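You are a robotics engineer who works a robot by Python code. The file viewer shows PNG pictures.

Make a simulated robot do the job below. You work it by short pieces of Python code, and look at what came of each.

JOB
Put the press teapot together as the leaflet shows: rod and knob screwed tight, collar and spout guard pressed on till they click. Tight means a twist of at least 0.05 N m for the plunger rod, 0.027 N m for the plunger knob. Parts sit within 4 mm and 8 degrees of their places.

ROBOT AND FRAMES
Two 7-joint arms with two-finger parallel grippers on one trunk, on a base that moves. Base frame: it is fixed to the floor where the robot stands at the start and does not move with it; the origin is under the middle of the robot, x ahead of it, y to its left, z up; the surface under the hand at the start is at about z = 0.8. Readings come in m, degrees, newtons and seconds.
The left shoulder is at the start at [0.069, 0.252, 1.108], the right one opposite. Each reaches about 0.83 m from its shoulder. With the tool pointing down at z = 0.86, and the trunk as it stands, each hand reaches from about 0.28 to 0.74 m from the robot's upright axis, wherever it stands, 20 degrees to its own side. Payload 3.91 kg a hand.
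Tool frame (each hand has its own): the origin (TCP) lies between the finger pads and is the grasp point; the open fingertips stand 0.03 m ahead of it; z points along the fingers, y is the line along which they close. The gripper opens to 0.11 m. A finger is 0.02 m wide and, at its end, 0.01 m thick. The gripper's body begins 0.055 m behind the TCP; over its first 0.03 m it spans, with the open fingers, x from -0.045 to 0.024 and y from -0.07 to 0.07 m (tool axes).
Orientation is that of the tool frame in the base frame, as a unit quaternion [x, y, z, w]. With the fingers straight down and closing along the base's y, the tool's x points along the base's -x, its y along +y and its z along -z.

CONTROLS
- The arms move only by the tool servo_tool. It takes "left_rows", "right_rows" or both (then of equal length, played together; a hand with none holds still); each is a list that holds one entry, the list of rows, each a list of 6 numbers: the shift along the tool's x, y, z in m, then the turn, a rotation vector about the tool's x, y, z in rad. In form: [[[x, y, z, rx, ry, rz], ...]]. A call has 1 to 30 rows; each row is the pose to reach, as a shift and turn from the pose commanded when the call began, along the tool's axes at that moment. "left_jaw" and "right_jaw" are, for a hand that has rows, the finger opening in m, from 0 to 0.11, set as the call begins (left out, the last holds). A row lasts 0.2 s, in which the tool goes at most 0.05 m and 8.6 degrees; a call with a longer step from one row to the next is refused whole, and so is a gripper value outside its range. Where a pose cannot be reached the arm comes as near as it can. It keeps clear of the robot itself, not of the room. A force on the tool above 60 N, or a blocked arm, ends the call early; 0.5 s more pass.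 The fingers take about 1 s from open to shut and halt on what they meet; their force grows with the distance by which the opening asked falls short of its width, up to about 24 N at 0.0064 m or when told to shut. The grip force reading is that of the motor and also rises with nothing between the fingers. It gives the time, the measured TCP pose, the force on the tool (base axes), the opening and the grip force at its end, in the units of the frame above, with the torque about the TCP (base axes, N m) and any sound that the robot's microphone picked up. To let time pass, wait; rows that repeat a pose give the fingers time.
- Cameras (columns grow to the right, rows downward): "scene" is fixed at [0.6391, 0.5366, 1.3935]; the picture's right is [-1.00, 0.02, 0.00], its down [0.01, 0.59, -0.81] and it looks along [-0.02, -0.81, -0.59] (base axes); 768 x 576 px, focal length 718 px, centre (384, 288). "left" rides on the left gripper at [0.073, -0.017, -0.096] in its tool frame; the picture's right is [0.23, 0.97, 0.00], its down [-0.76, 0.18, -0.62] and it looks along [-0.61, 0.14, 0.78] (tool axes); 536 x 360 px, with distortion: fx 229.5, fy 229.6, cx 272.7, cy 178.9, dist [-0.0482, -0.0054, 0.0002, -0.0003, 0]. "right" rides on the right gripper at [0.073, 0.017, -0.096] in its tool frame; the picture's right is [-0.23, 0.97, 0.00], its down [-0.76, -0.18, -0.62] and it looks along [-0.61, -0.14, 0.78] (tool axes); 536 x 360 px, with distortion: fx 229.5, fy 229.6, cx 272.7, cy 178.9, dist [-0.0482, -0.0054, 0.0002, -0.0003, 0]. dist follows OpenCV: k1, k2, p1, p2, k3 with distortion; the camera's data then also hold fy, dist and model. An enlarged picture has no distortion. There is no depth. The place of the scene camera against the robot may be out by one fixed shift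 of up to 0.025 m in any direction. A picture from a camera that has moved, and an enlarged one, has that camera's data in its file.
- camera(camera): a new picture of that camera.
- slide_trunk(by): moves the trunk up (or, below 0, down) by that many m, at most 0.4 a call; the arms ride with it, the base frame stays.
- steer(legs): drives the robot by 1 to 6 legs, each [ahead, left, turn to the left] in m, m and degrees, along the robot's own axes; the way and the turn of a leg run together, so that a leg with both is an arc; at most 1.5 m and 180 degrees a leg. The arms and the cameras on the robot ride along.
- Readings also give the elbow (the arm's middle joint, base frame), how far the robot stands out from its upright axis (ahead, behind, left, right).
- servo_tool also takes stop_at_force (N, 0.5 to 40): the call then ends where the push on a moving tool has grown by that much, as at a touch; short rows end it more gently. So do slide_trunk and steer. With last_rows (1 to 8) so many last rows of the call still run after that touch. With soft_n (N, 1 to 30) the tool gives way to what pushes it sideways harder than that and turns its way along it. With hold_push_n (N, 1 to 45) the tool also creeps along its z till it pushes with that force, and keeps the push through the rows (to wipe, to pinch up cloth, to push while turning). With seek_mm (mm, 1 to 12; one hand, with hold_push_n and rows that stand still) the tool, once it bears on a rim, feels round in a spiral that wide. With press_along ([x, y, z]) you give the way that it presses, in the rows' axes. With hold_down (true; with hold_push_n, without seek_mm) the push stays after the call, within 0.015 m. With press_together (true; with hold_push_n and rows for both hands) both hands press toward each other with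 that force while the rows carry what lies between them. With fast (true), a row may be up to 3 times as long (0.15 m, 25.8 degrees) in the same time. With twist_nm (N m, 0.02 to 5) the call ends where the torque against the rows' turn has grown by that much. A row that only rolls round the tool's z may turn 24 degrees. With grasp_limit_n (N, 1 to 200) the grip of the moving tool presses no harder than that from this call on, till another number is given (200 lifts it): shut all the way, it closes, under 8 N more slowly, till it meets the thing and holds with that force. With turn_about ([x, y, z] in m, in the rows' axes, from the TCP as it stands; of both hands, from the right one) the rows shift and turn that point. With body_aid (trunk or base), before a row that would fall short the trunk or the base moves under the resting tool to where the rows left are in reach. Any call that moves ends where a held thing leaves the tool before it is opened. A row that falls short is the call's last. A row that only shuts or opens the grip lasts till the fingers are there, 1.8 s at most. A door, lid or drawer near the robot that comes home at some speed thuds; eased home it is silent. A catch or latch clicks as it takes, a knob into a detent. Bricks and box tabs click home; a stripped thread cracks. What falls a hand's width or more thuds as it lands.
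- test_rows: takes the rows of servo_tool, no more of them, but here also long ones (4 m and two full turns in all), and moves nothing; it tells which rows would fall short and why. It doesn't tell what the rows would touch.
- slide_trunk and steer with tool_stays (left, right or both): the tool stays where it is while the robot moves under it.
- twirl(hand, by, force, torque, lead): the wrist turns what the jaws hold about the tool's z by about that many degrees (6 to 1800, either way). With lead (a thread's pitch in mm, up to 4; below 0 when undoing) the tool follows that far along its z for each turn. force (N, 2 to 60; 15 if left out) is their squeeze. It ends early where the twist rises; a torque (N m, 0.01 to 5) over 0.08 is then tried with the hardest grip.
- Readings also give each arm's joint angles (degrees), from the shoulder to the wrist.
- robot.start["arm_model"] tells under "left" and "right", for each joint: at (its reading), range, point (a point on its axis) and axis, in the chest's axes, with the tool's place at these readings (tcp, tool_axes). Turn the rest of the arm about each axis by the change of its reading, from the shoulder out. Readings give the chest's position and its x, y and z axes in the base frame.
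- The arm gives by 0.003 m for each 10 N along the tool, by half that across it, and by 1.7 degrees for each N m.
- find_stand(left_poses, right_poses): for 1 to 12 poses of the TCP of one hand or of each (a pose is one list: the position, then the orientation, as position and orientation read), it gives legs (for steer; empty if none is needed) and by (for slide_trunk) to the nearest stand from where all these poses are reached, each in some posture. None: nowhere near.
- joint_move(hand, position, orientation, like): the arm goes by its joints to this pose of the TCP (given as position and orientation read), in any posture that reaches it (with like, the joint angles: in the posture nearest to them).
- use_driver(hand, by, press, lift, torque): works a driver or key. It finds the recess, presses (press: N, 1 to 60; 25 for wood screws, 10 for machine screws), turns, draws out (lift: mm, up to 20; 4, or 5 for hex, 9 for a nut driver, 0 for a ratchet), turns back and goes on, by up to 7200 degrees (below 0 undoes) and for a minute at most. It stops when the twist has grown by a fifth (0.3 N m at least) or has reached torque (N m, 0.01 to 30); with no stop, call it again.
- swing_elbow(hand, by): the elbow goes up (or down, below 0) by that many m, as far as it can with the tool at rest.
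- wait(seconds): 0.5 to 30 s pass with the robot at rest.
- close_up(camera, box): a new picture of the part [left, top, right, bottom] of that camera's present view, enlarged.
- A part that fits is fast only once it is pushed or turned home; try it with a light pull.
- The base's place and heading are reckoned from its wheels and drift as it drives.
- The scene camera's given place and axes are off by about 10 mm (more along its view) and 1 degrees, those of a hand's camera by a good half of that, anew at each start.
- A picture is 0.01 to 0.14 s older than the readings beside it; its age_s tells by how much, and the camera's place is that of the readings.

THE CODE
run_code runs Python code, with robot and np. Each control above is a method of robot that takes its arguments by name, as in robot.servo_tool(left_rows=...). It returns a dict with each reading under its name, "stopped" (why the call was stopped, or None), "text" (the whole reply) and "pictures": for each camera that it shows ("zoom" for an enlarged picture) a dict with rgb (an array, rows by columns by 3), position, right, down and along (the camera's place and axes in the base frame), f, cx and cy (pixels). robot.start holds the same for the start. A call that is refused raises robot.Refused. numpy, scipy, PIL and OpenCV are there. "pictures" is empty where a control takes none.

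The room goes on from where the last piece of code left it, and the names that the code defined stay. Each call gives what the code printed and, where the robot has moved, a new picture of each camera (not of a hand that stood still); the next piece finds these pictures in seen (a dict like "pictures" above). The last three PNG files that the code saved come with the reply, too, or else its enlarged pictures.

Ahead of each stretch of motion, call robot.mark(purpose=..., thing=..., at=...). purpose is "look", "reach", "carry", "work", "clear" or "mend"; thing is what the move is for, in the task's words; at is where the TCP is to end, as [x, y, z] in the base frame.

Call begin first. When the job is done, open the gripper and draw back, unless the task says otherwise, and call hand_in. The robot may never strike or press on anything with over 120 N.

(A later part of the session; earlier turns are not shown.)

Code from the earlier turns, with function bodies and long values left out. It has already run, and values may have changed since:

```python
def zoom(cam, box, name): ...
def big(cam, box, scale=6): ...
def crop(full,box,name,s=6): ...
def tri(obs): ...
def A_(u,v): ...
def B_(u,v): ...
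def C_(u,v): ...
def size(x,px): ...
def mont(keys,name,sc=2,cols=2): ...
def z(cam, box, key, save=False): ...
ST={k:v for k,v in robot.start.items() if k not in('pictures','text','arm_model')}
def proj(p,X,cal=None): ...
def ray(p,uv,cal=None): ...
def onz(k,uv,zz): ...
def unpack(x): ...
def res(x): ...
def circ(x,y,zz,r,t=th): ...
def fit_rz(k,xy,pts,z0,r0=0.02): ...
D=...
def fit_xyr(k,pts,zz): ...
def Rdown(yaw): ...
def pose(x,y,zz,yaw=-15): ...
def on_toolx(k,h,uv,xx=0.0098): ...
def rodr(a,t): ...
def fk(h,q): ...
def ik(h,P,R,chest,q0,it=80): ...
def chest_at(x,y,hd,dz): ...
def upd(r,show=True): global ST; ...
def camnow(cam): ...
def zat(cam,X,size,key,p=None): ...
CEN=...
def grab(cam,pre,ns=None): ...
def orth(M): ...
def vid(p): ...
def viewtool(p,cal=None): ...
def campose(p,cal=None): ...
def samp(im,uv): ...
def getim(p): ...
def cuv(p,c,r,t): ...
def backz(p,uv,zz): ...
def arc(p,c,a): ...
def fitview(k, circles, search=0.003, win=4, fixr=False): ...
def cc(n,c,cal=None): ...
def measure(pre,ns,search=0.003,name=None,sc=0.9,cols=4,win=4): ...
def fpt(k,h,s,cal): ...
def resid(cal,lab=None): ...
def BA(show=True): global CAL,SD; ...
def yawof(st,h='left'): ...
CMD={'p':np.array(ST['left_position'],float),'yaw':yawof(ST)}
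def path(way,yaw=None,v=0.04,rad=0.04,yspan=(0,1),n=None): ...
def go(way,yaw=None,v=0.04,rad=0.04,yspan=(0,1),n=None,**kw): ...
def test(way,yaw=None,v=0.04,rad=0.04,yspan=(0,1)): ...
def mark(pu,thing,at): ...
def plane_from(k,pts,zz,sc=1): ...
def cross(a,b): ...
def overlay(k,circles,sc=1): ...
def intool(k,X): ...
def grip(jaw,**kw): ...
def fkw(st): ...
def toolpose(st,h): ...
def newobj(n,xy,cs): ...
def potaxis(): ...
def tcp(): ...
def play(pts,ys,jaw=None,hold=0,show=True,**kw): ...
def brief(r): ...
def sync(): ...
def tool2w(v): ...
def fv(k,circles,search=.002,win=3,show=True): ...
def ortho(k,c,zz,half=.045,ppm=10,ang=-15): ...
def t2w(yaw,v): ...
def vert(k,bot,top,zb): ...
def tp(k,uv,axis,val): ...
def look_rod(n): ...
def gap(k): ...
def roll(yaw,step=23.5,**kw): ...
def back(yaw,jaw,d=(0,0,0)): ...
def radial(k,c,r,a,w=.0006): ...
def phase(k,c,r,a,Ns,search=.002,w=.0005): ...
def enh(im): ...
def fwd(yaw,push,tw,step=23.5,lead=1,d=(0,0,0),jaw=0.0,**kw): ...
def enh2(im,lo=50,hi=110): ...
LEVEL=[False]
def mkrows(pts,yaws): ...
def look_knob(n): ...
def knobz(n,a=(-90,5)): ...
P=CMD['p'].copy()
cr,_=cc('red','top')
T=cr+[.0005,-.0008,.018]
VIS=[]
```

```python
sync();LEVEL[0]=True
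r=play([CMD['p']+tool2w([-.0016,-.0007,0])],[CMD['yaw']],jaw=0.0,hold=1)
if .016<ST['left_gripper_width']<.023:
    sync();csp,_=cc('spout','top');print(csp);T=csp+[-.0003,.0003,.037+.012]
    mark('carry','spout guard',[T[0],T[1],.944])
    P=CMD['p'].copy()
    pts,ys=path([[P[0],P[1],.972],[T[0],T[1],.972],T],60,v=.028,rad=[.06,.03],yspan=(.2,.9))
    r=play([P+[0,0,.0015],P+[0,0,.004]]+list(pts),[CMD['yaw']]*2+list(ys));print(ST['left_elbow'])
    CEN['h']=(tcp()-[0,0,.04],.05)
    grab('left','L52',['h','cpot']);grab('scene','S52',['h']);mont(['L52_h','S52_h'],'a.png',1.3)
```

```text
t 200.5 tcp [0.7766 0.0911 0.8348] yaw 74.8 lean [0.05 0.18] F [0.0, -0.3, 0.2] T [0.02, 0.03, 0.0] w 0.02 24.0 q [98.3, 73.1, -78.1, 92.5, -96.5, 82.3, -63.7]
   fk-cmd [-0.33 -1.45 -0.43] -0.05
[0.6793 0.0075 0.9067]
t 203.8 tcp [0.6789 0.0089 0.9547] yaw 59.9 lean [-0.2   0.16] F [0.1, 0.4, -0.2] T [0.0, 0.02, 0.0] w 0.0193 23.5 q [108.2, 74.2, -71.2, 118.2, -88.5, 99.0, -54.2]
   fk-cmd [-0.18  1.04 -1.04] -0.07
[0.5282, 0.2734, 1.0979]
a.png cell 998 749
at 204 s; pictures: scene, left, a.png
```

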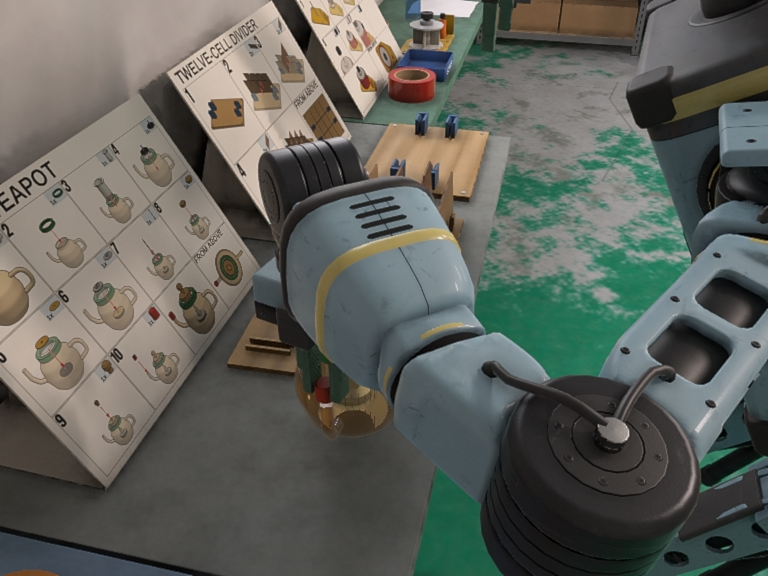

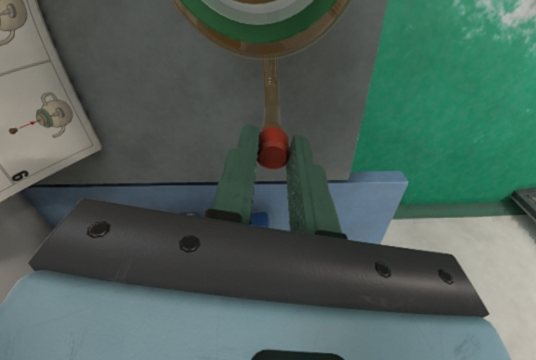

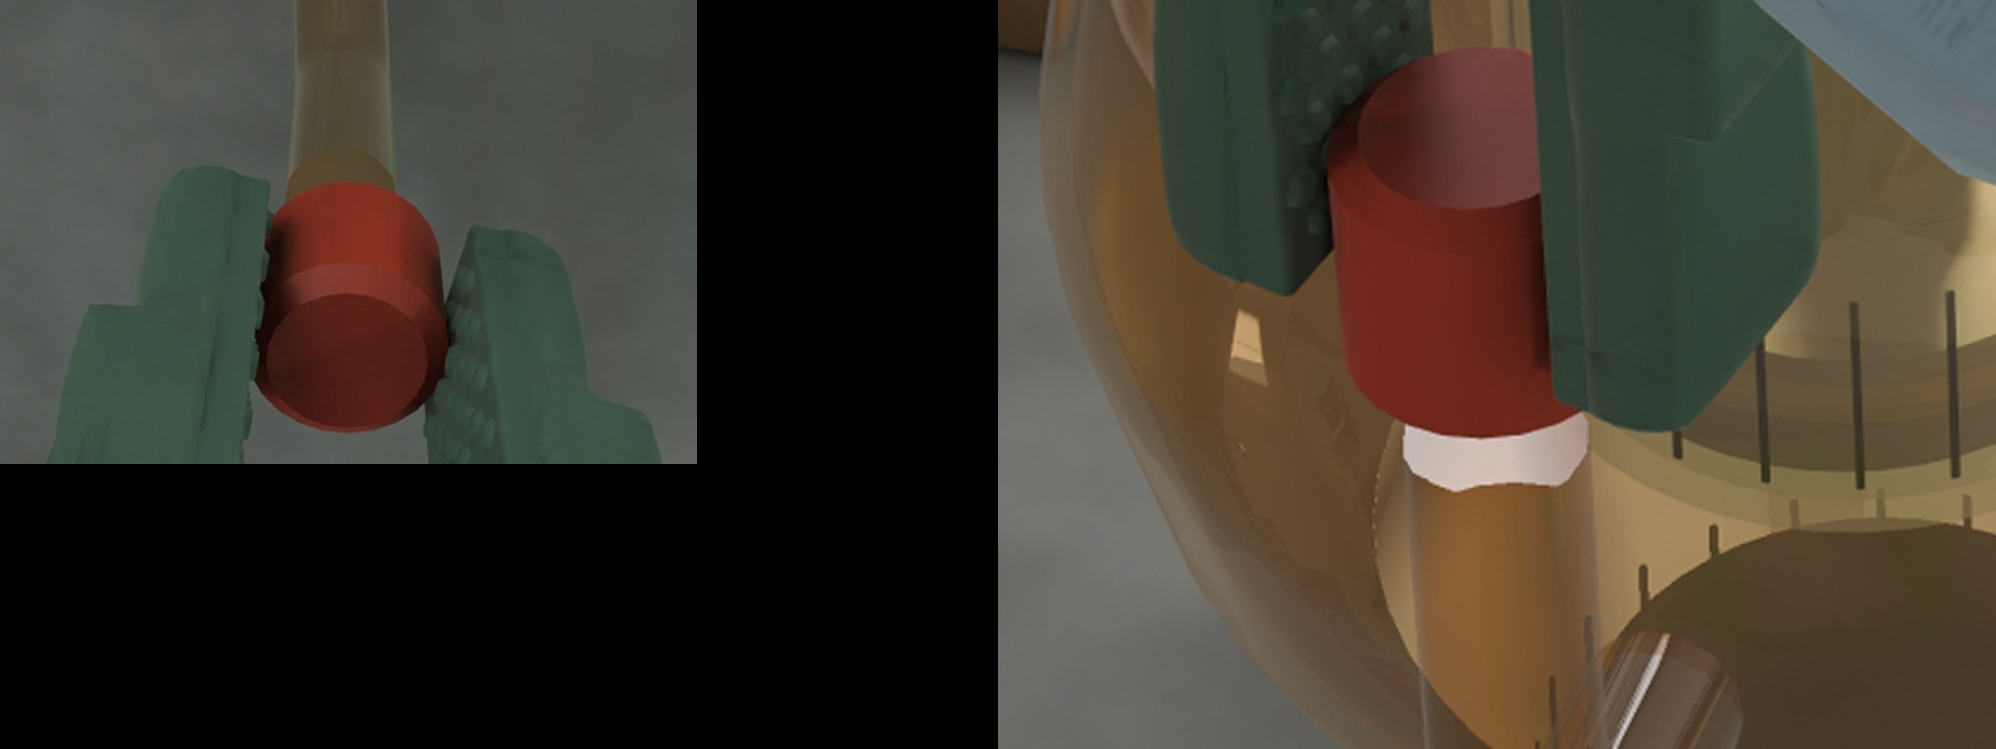

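```python
VIS=[];P=tcp()
print(fit_rz('S0',cr,D['red']['bot'],.8,.0105))
fv('S0_red',[(np.r_[cr[:2],.800],.0104,(-80,80))],.002,4)
gt=P-[0,0,.0175];gb=gt-[0,0,.018]
fv('L52_h',[(gt,.008,None)],.002,3);fv('L52_h',[(gb,.0104,(-75,75))],.002,3)
fv('S52_h',[(gt,.008,(-200,40))],.002,3);fv('S52_h',[(gb,.0104,(-85,40))],.002,3)
zat('left',csp,.025,'L52_z');fv('L52_z',[(csp,.0064,(-85,85))],.002,3)
fv('S52_h',[(csp,.0064,(-105,-30,45,105))],.002,3)
mont(VIS,'a.png',.62,4)
```

```text
(array([0.7986, 0.0101]), array([ 0.0444, -0.1864,  0.142 ]))
S0_red (array([775.15,  92.76, 800.  ]), 'dia 20.26 q 0.96', '')
L52_h (array([679.38,  10.32, 937.19]), 'dia 15.91 q 0.97', array([-1.52,  0.19, 17.5 ]))
L52_h (array([679.12,   9.71, 919.19]), 'dia 20.01 q 0.89', array([-0.84,  0.04, 35.5 ]))
S52_h (array([678.97,   9.06, 937.19]), 'dia 15.94 q 0.86', '')
S52_h (array([678.84,  10.11, 919.19]), 'dia 20.27 q 0.92', '')
L52_z (array([679.45,   7.76, 906.72]), 'dia 12.72 q 0.72', array([ 0.69, -1.28, 47.96]))
S52_h (array([679.11,   7.64, 906.72]), 'dia 12.85 q 0.63', '')
a.png cell 476 357
at 204 s; pictures: a.png
```

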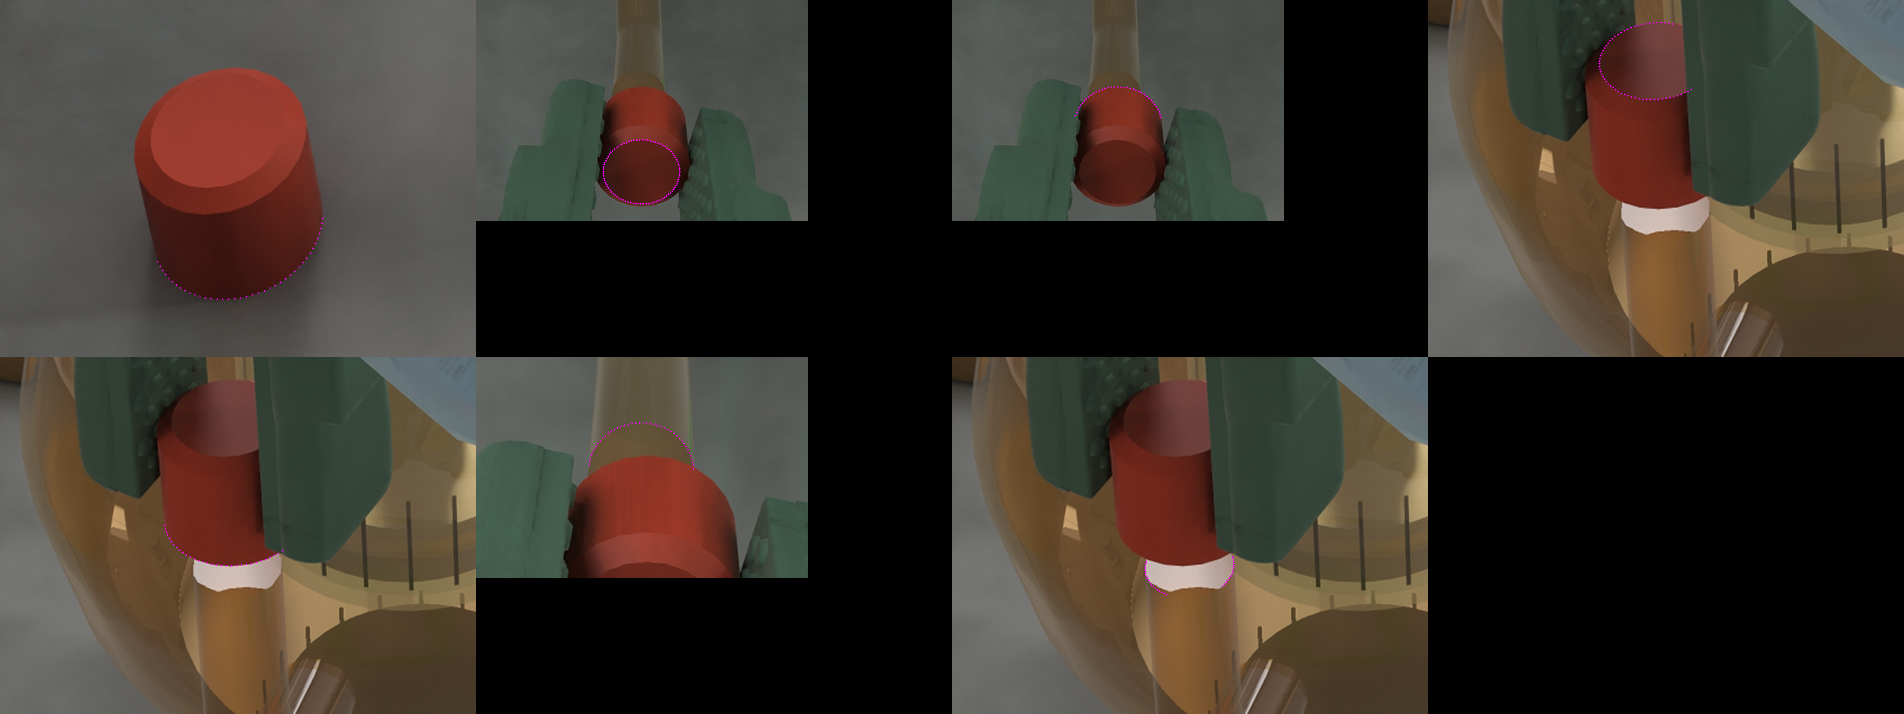

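```python
sync();T=CMD['p']+[.0003,-.00215,0];z0=T[2]
mark('work','spout guard',T-[0,0,.028])
dz=np.r_[.003,.006,.009,.011,.013,.015,np.arange(.017,.0331,.002)]
r=play([[T[0],T[1],z0-q] for q in dz],[CMD['yaw']]*len(dz),stop_at_force=5)
print('descent',z0-tcp()[2])
CEN['h']=(csp-[0,0,.004],.05)
grab('left','L53',['h','cpot']);grab('scene','S53',['h']);mont(['L53_h','S53_h'],'a.png',1.3)
```

```text
t 207.2 tcp [0.6798 0.0069 0.9293] yaw 60.0 lean [0.07 0.19] F [0.4, 0.1, -0.5] T [-0.01, -0.04, -0.01] w 0.0193 24.3 q [105.1, 74.2, -72.3, 118.5, -91.4, 95.7, -54.1]
   | heard: snap
   | stopped in row 15 (left hand): the force on the tool changed by as much as was asked; the commanded pose now lies on the row's line, as far along as the tool got
   fk-cmd [0. 0. 0.] 0.0
descent 0.025430574061942268
a.png cell 998 749
at 207 s; pictures: scene, left, a.png
```

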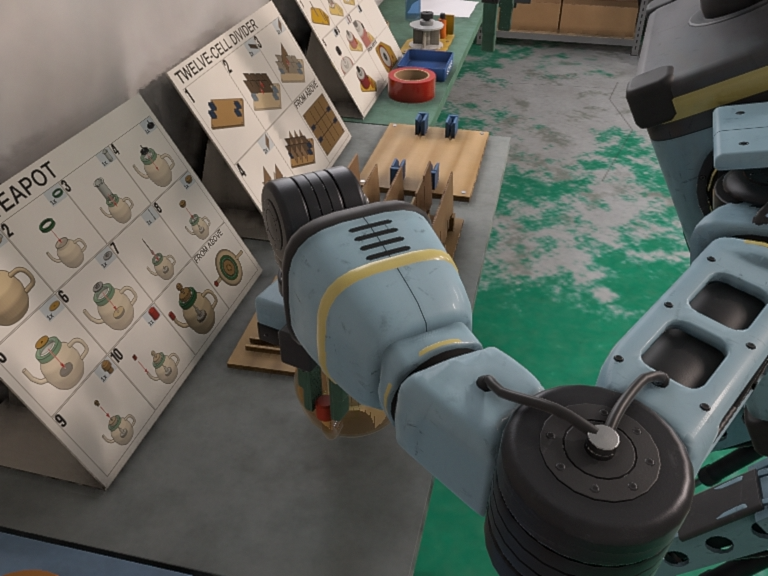

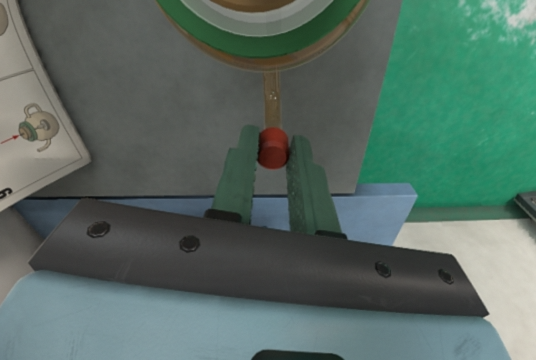

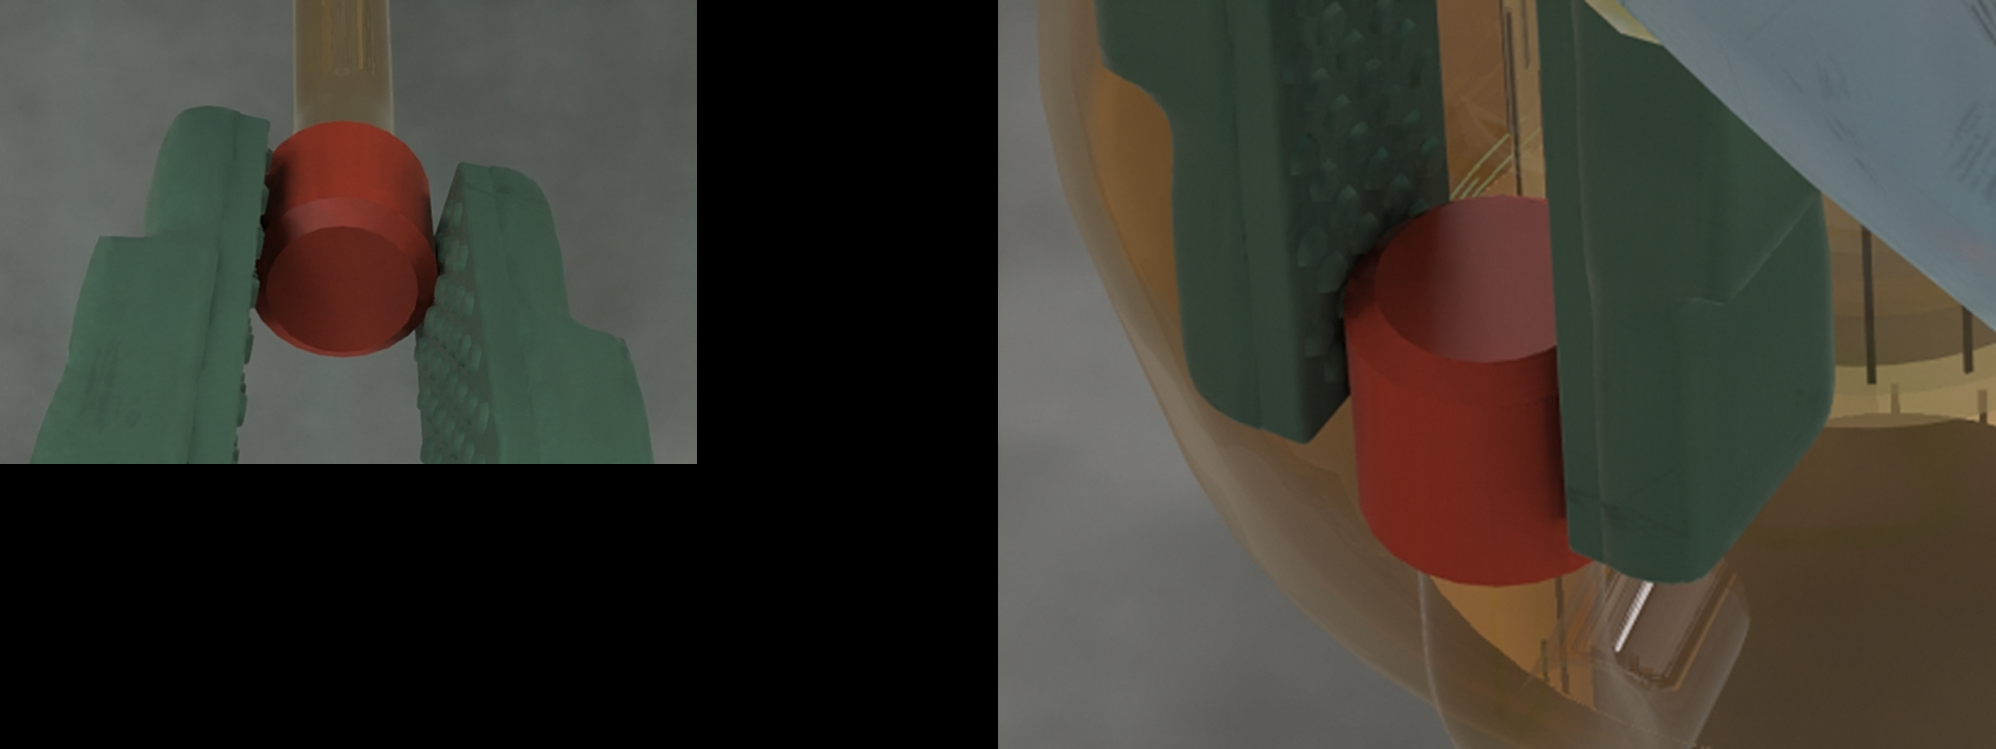

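```python
T=CMD['p'].copy()
r=play([T+[0,0,.0012]],[CMD['yaw']],hold=3);print([l for l in r['text'].split('\n') if 'mean' in l])
grab('scene','S54',['h']);VIS=[]
for k in('S53_h','S54_h'): fv(k,[(np.array([.6792,.0077,.9118]),.008,(-200,40))],.002,3)
mont(['S53_h','S54_h'],'a.png',1)
```

```text
t 208.1 tcp [0.6802 0.0067 0.9298] yaw 60.0 lean [0.14 0.13] F [0.2, -0.6, -2.1] T [-0.04, -0.1, 0.01] w 0.0193 24.0 q [105.1, 74.2, -72.2, 118.5, -91.4, 95.7, -54.1]
   fk-cmd [ 0.41 -0.21 -0.61] 0.01
['left_mean force: [-0.17, -0.53, -1.67]', 'right_mean force: [-0.25, -0.22, 0.03]']
S53_h (array([679.58,   7.66, 911.8 ]), 'dia 15.98 q 0.82', '')
S54_h (array([679.74,   7.07, 911.8 ]), 'dia 15.97 q 0.76', '')
a.png cell 768 576
at 208 s; pictures: scene, a.png
```

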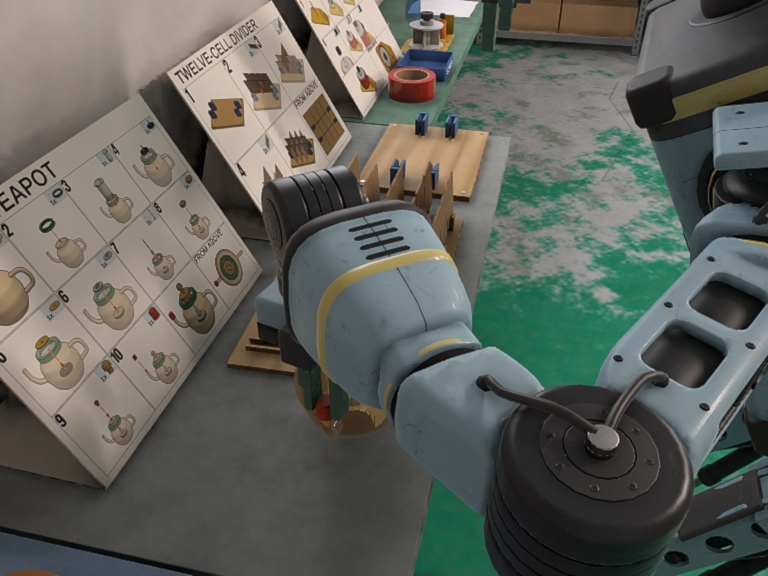

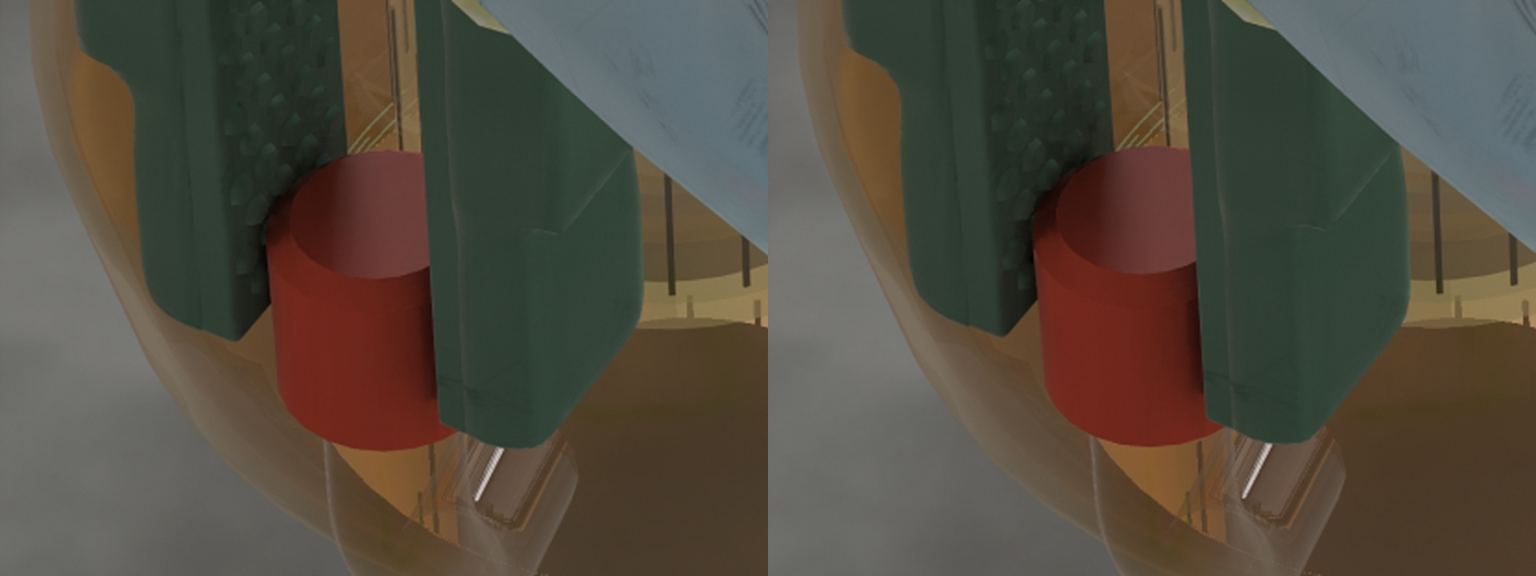

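```python
E=[.585,.03,1.04]
mark('clear','spout guard',E)
r=play([T],[CMD['yaw']],jaw=.06,show=False)
test([[T[0],T[1],1.02],E])
r=go([[T[0],T[1],1.02],E],v=.035,rad=.05)
zat('scene',[.662,-.07,.885],.2,'F1');zat('scene',[.656,-.089,.94],.09,'F2');zat('scene',[.656,-.089,.85],.06,'F3');zat('scene',csp,.04,'F4')
VIS=[]
fv('F2',[(np.array([.656,-.089,.968]),.009,None)],.003,3);fv('F2',[(np.array([.656,-.089,.9425]),.0079,(-90,90))],.002,3)
fv('F2',[(np.array([.6555,-.089,.9365]),.027,(-130,130))],.002,3);fv('F2',[(np.array([.6555,-.089,.9242]),.0369,(-110,110))],.002,3);fv('F2',[(np.array([.6555,-.089,.9212]),.0441,(-110,110))],.001,3)
fv('F3',[(np.array([.6555,-.089,.8425]),.0229,(-150,150))],.002,3);fv('F4',[(np.array([.6792,.0077,.9118]),.008,None)],.002,3)
mont(['F1'],'a.png',1.6);mont(['F2','F3'],'b.png',1.2)
```

```text
every row is in reach
t 210.9 tcp [0.5848 0.0294 1.0394] yaw 60.0 lean [0.13 0.12] F [0.8, 0.1, 0.0] T [0.01, -0.01, 0.02] w 0.0594 0.0 q [114.9, 82.0, -59.6, 133.7, -71.7, 109.2, -43.1]
   fk-cmd [-0.2  -0.64 -0.63] 0.02
F2 (array([656.3 , -89.32, 968.  ]), 'dia 17.98 q 0.92', '')
F2 (array([656.28, -88.56, 942.5 ]), 'dia 15.79 q 0.98', '')
F2 (array([656.23, -88.04, 936.5 ]), 'dia 53.64 q 0.85', '')
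F2 (array([655.74, -89.41, 924.2 ]), 'dia 73.80 q 0.81', '')
F2 (array([655.84, -88.76, 921.2 ]), 'dia 87.63 q 0.83', '')
F3 (array([655.46, -88.27, 842.5 ]), 'dia 45.80 q 0.91', '')
F4 (array([679.84,   7.68, 911.8 ]), 'dia 15.92 q 0.76', '')
a.png cell 1229 922
b.png cell 922 691
at 211 s; pictures: scene, left, a.png, b.png
```

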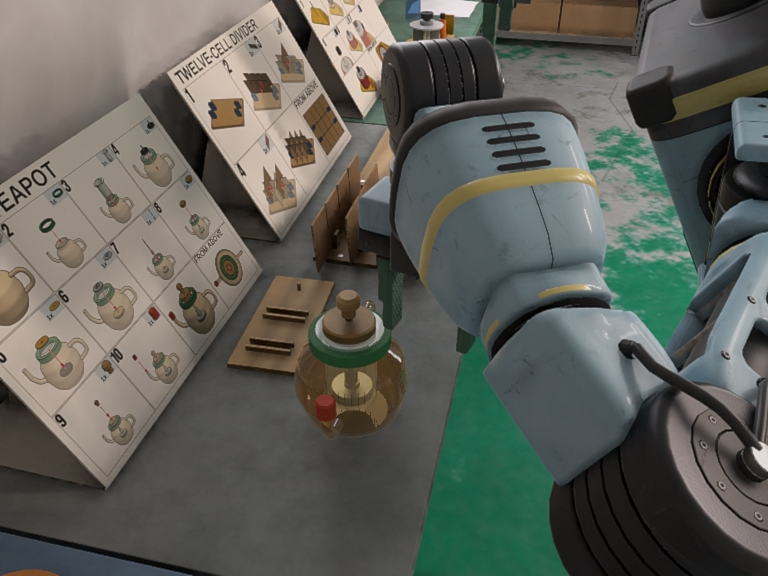

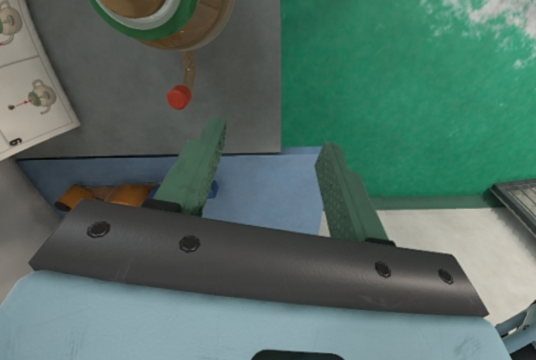

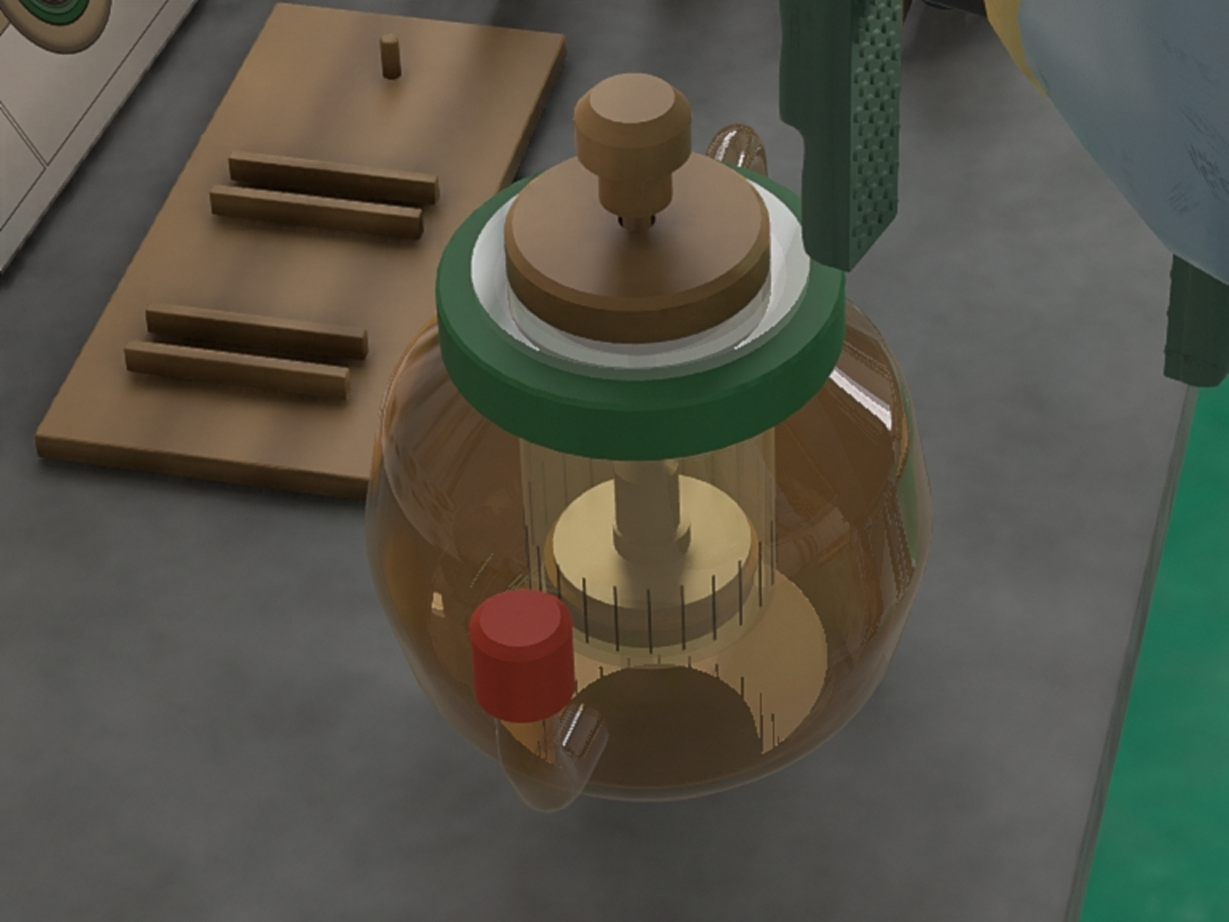

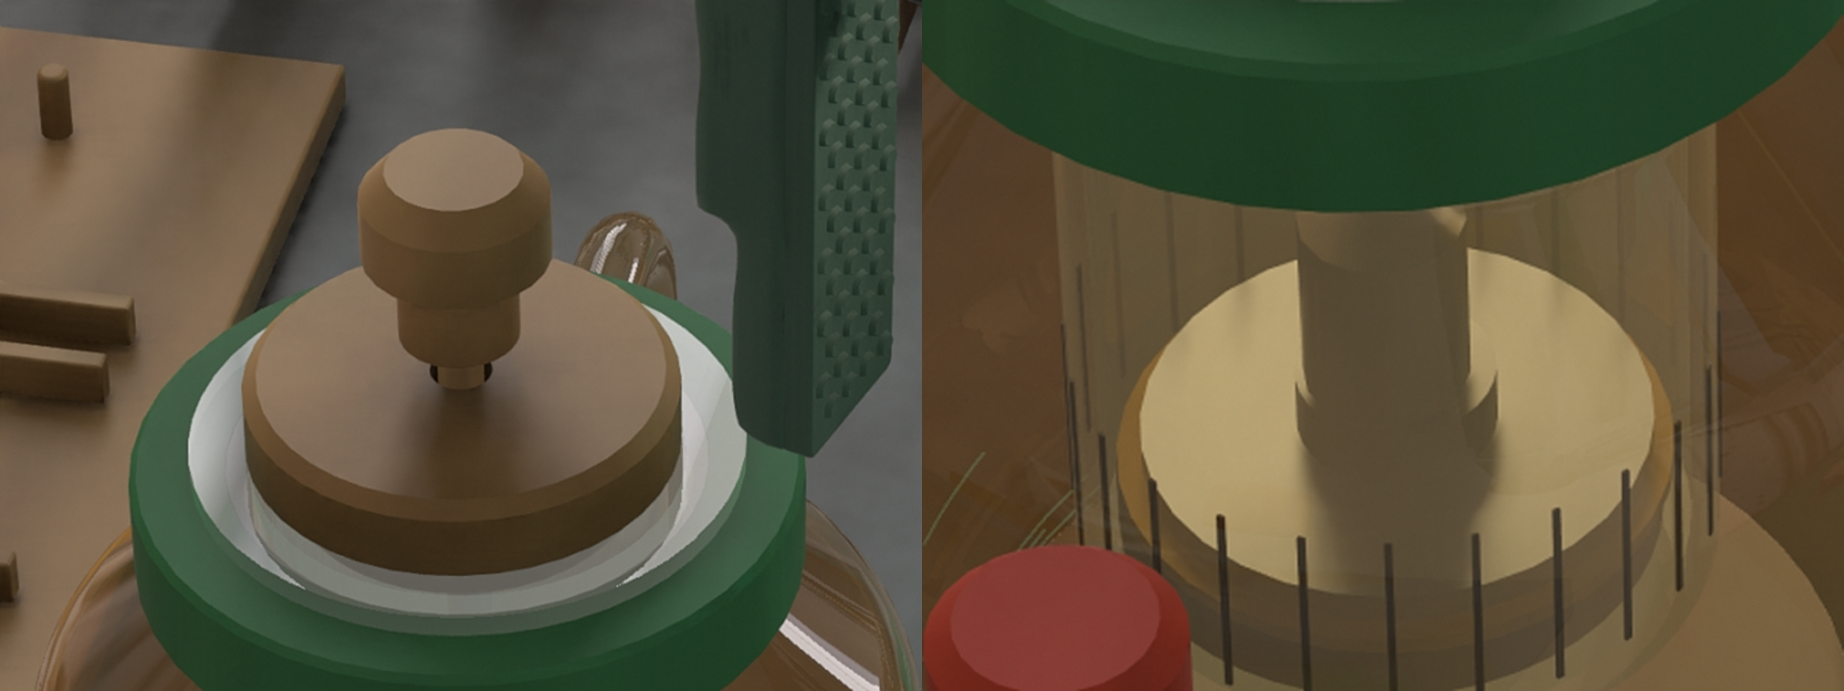

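Request:
hand_in()

```text
Handed in.
```

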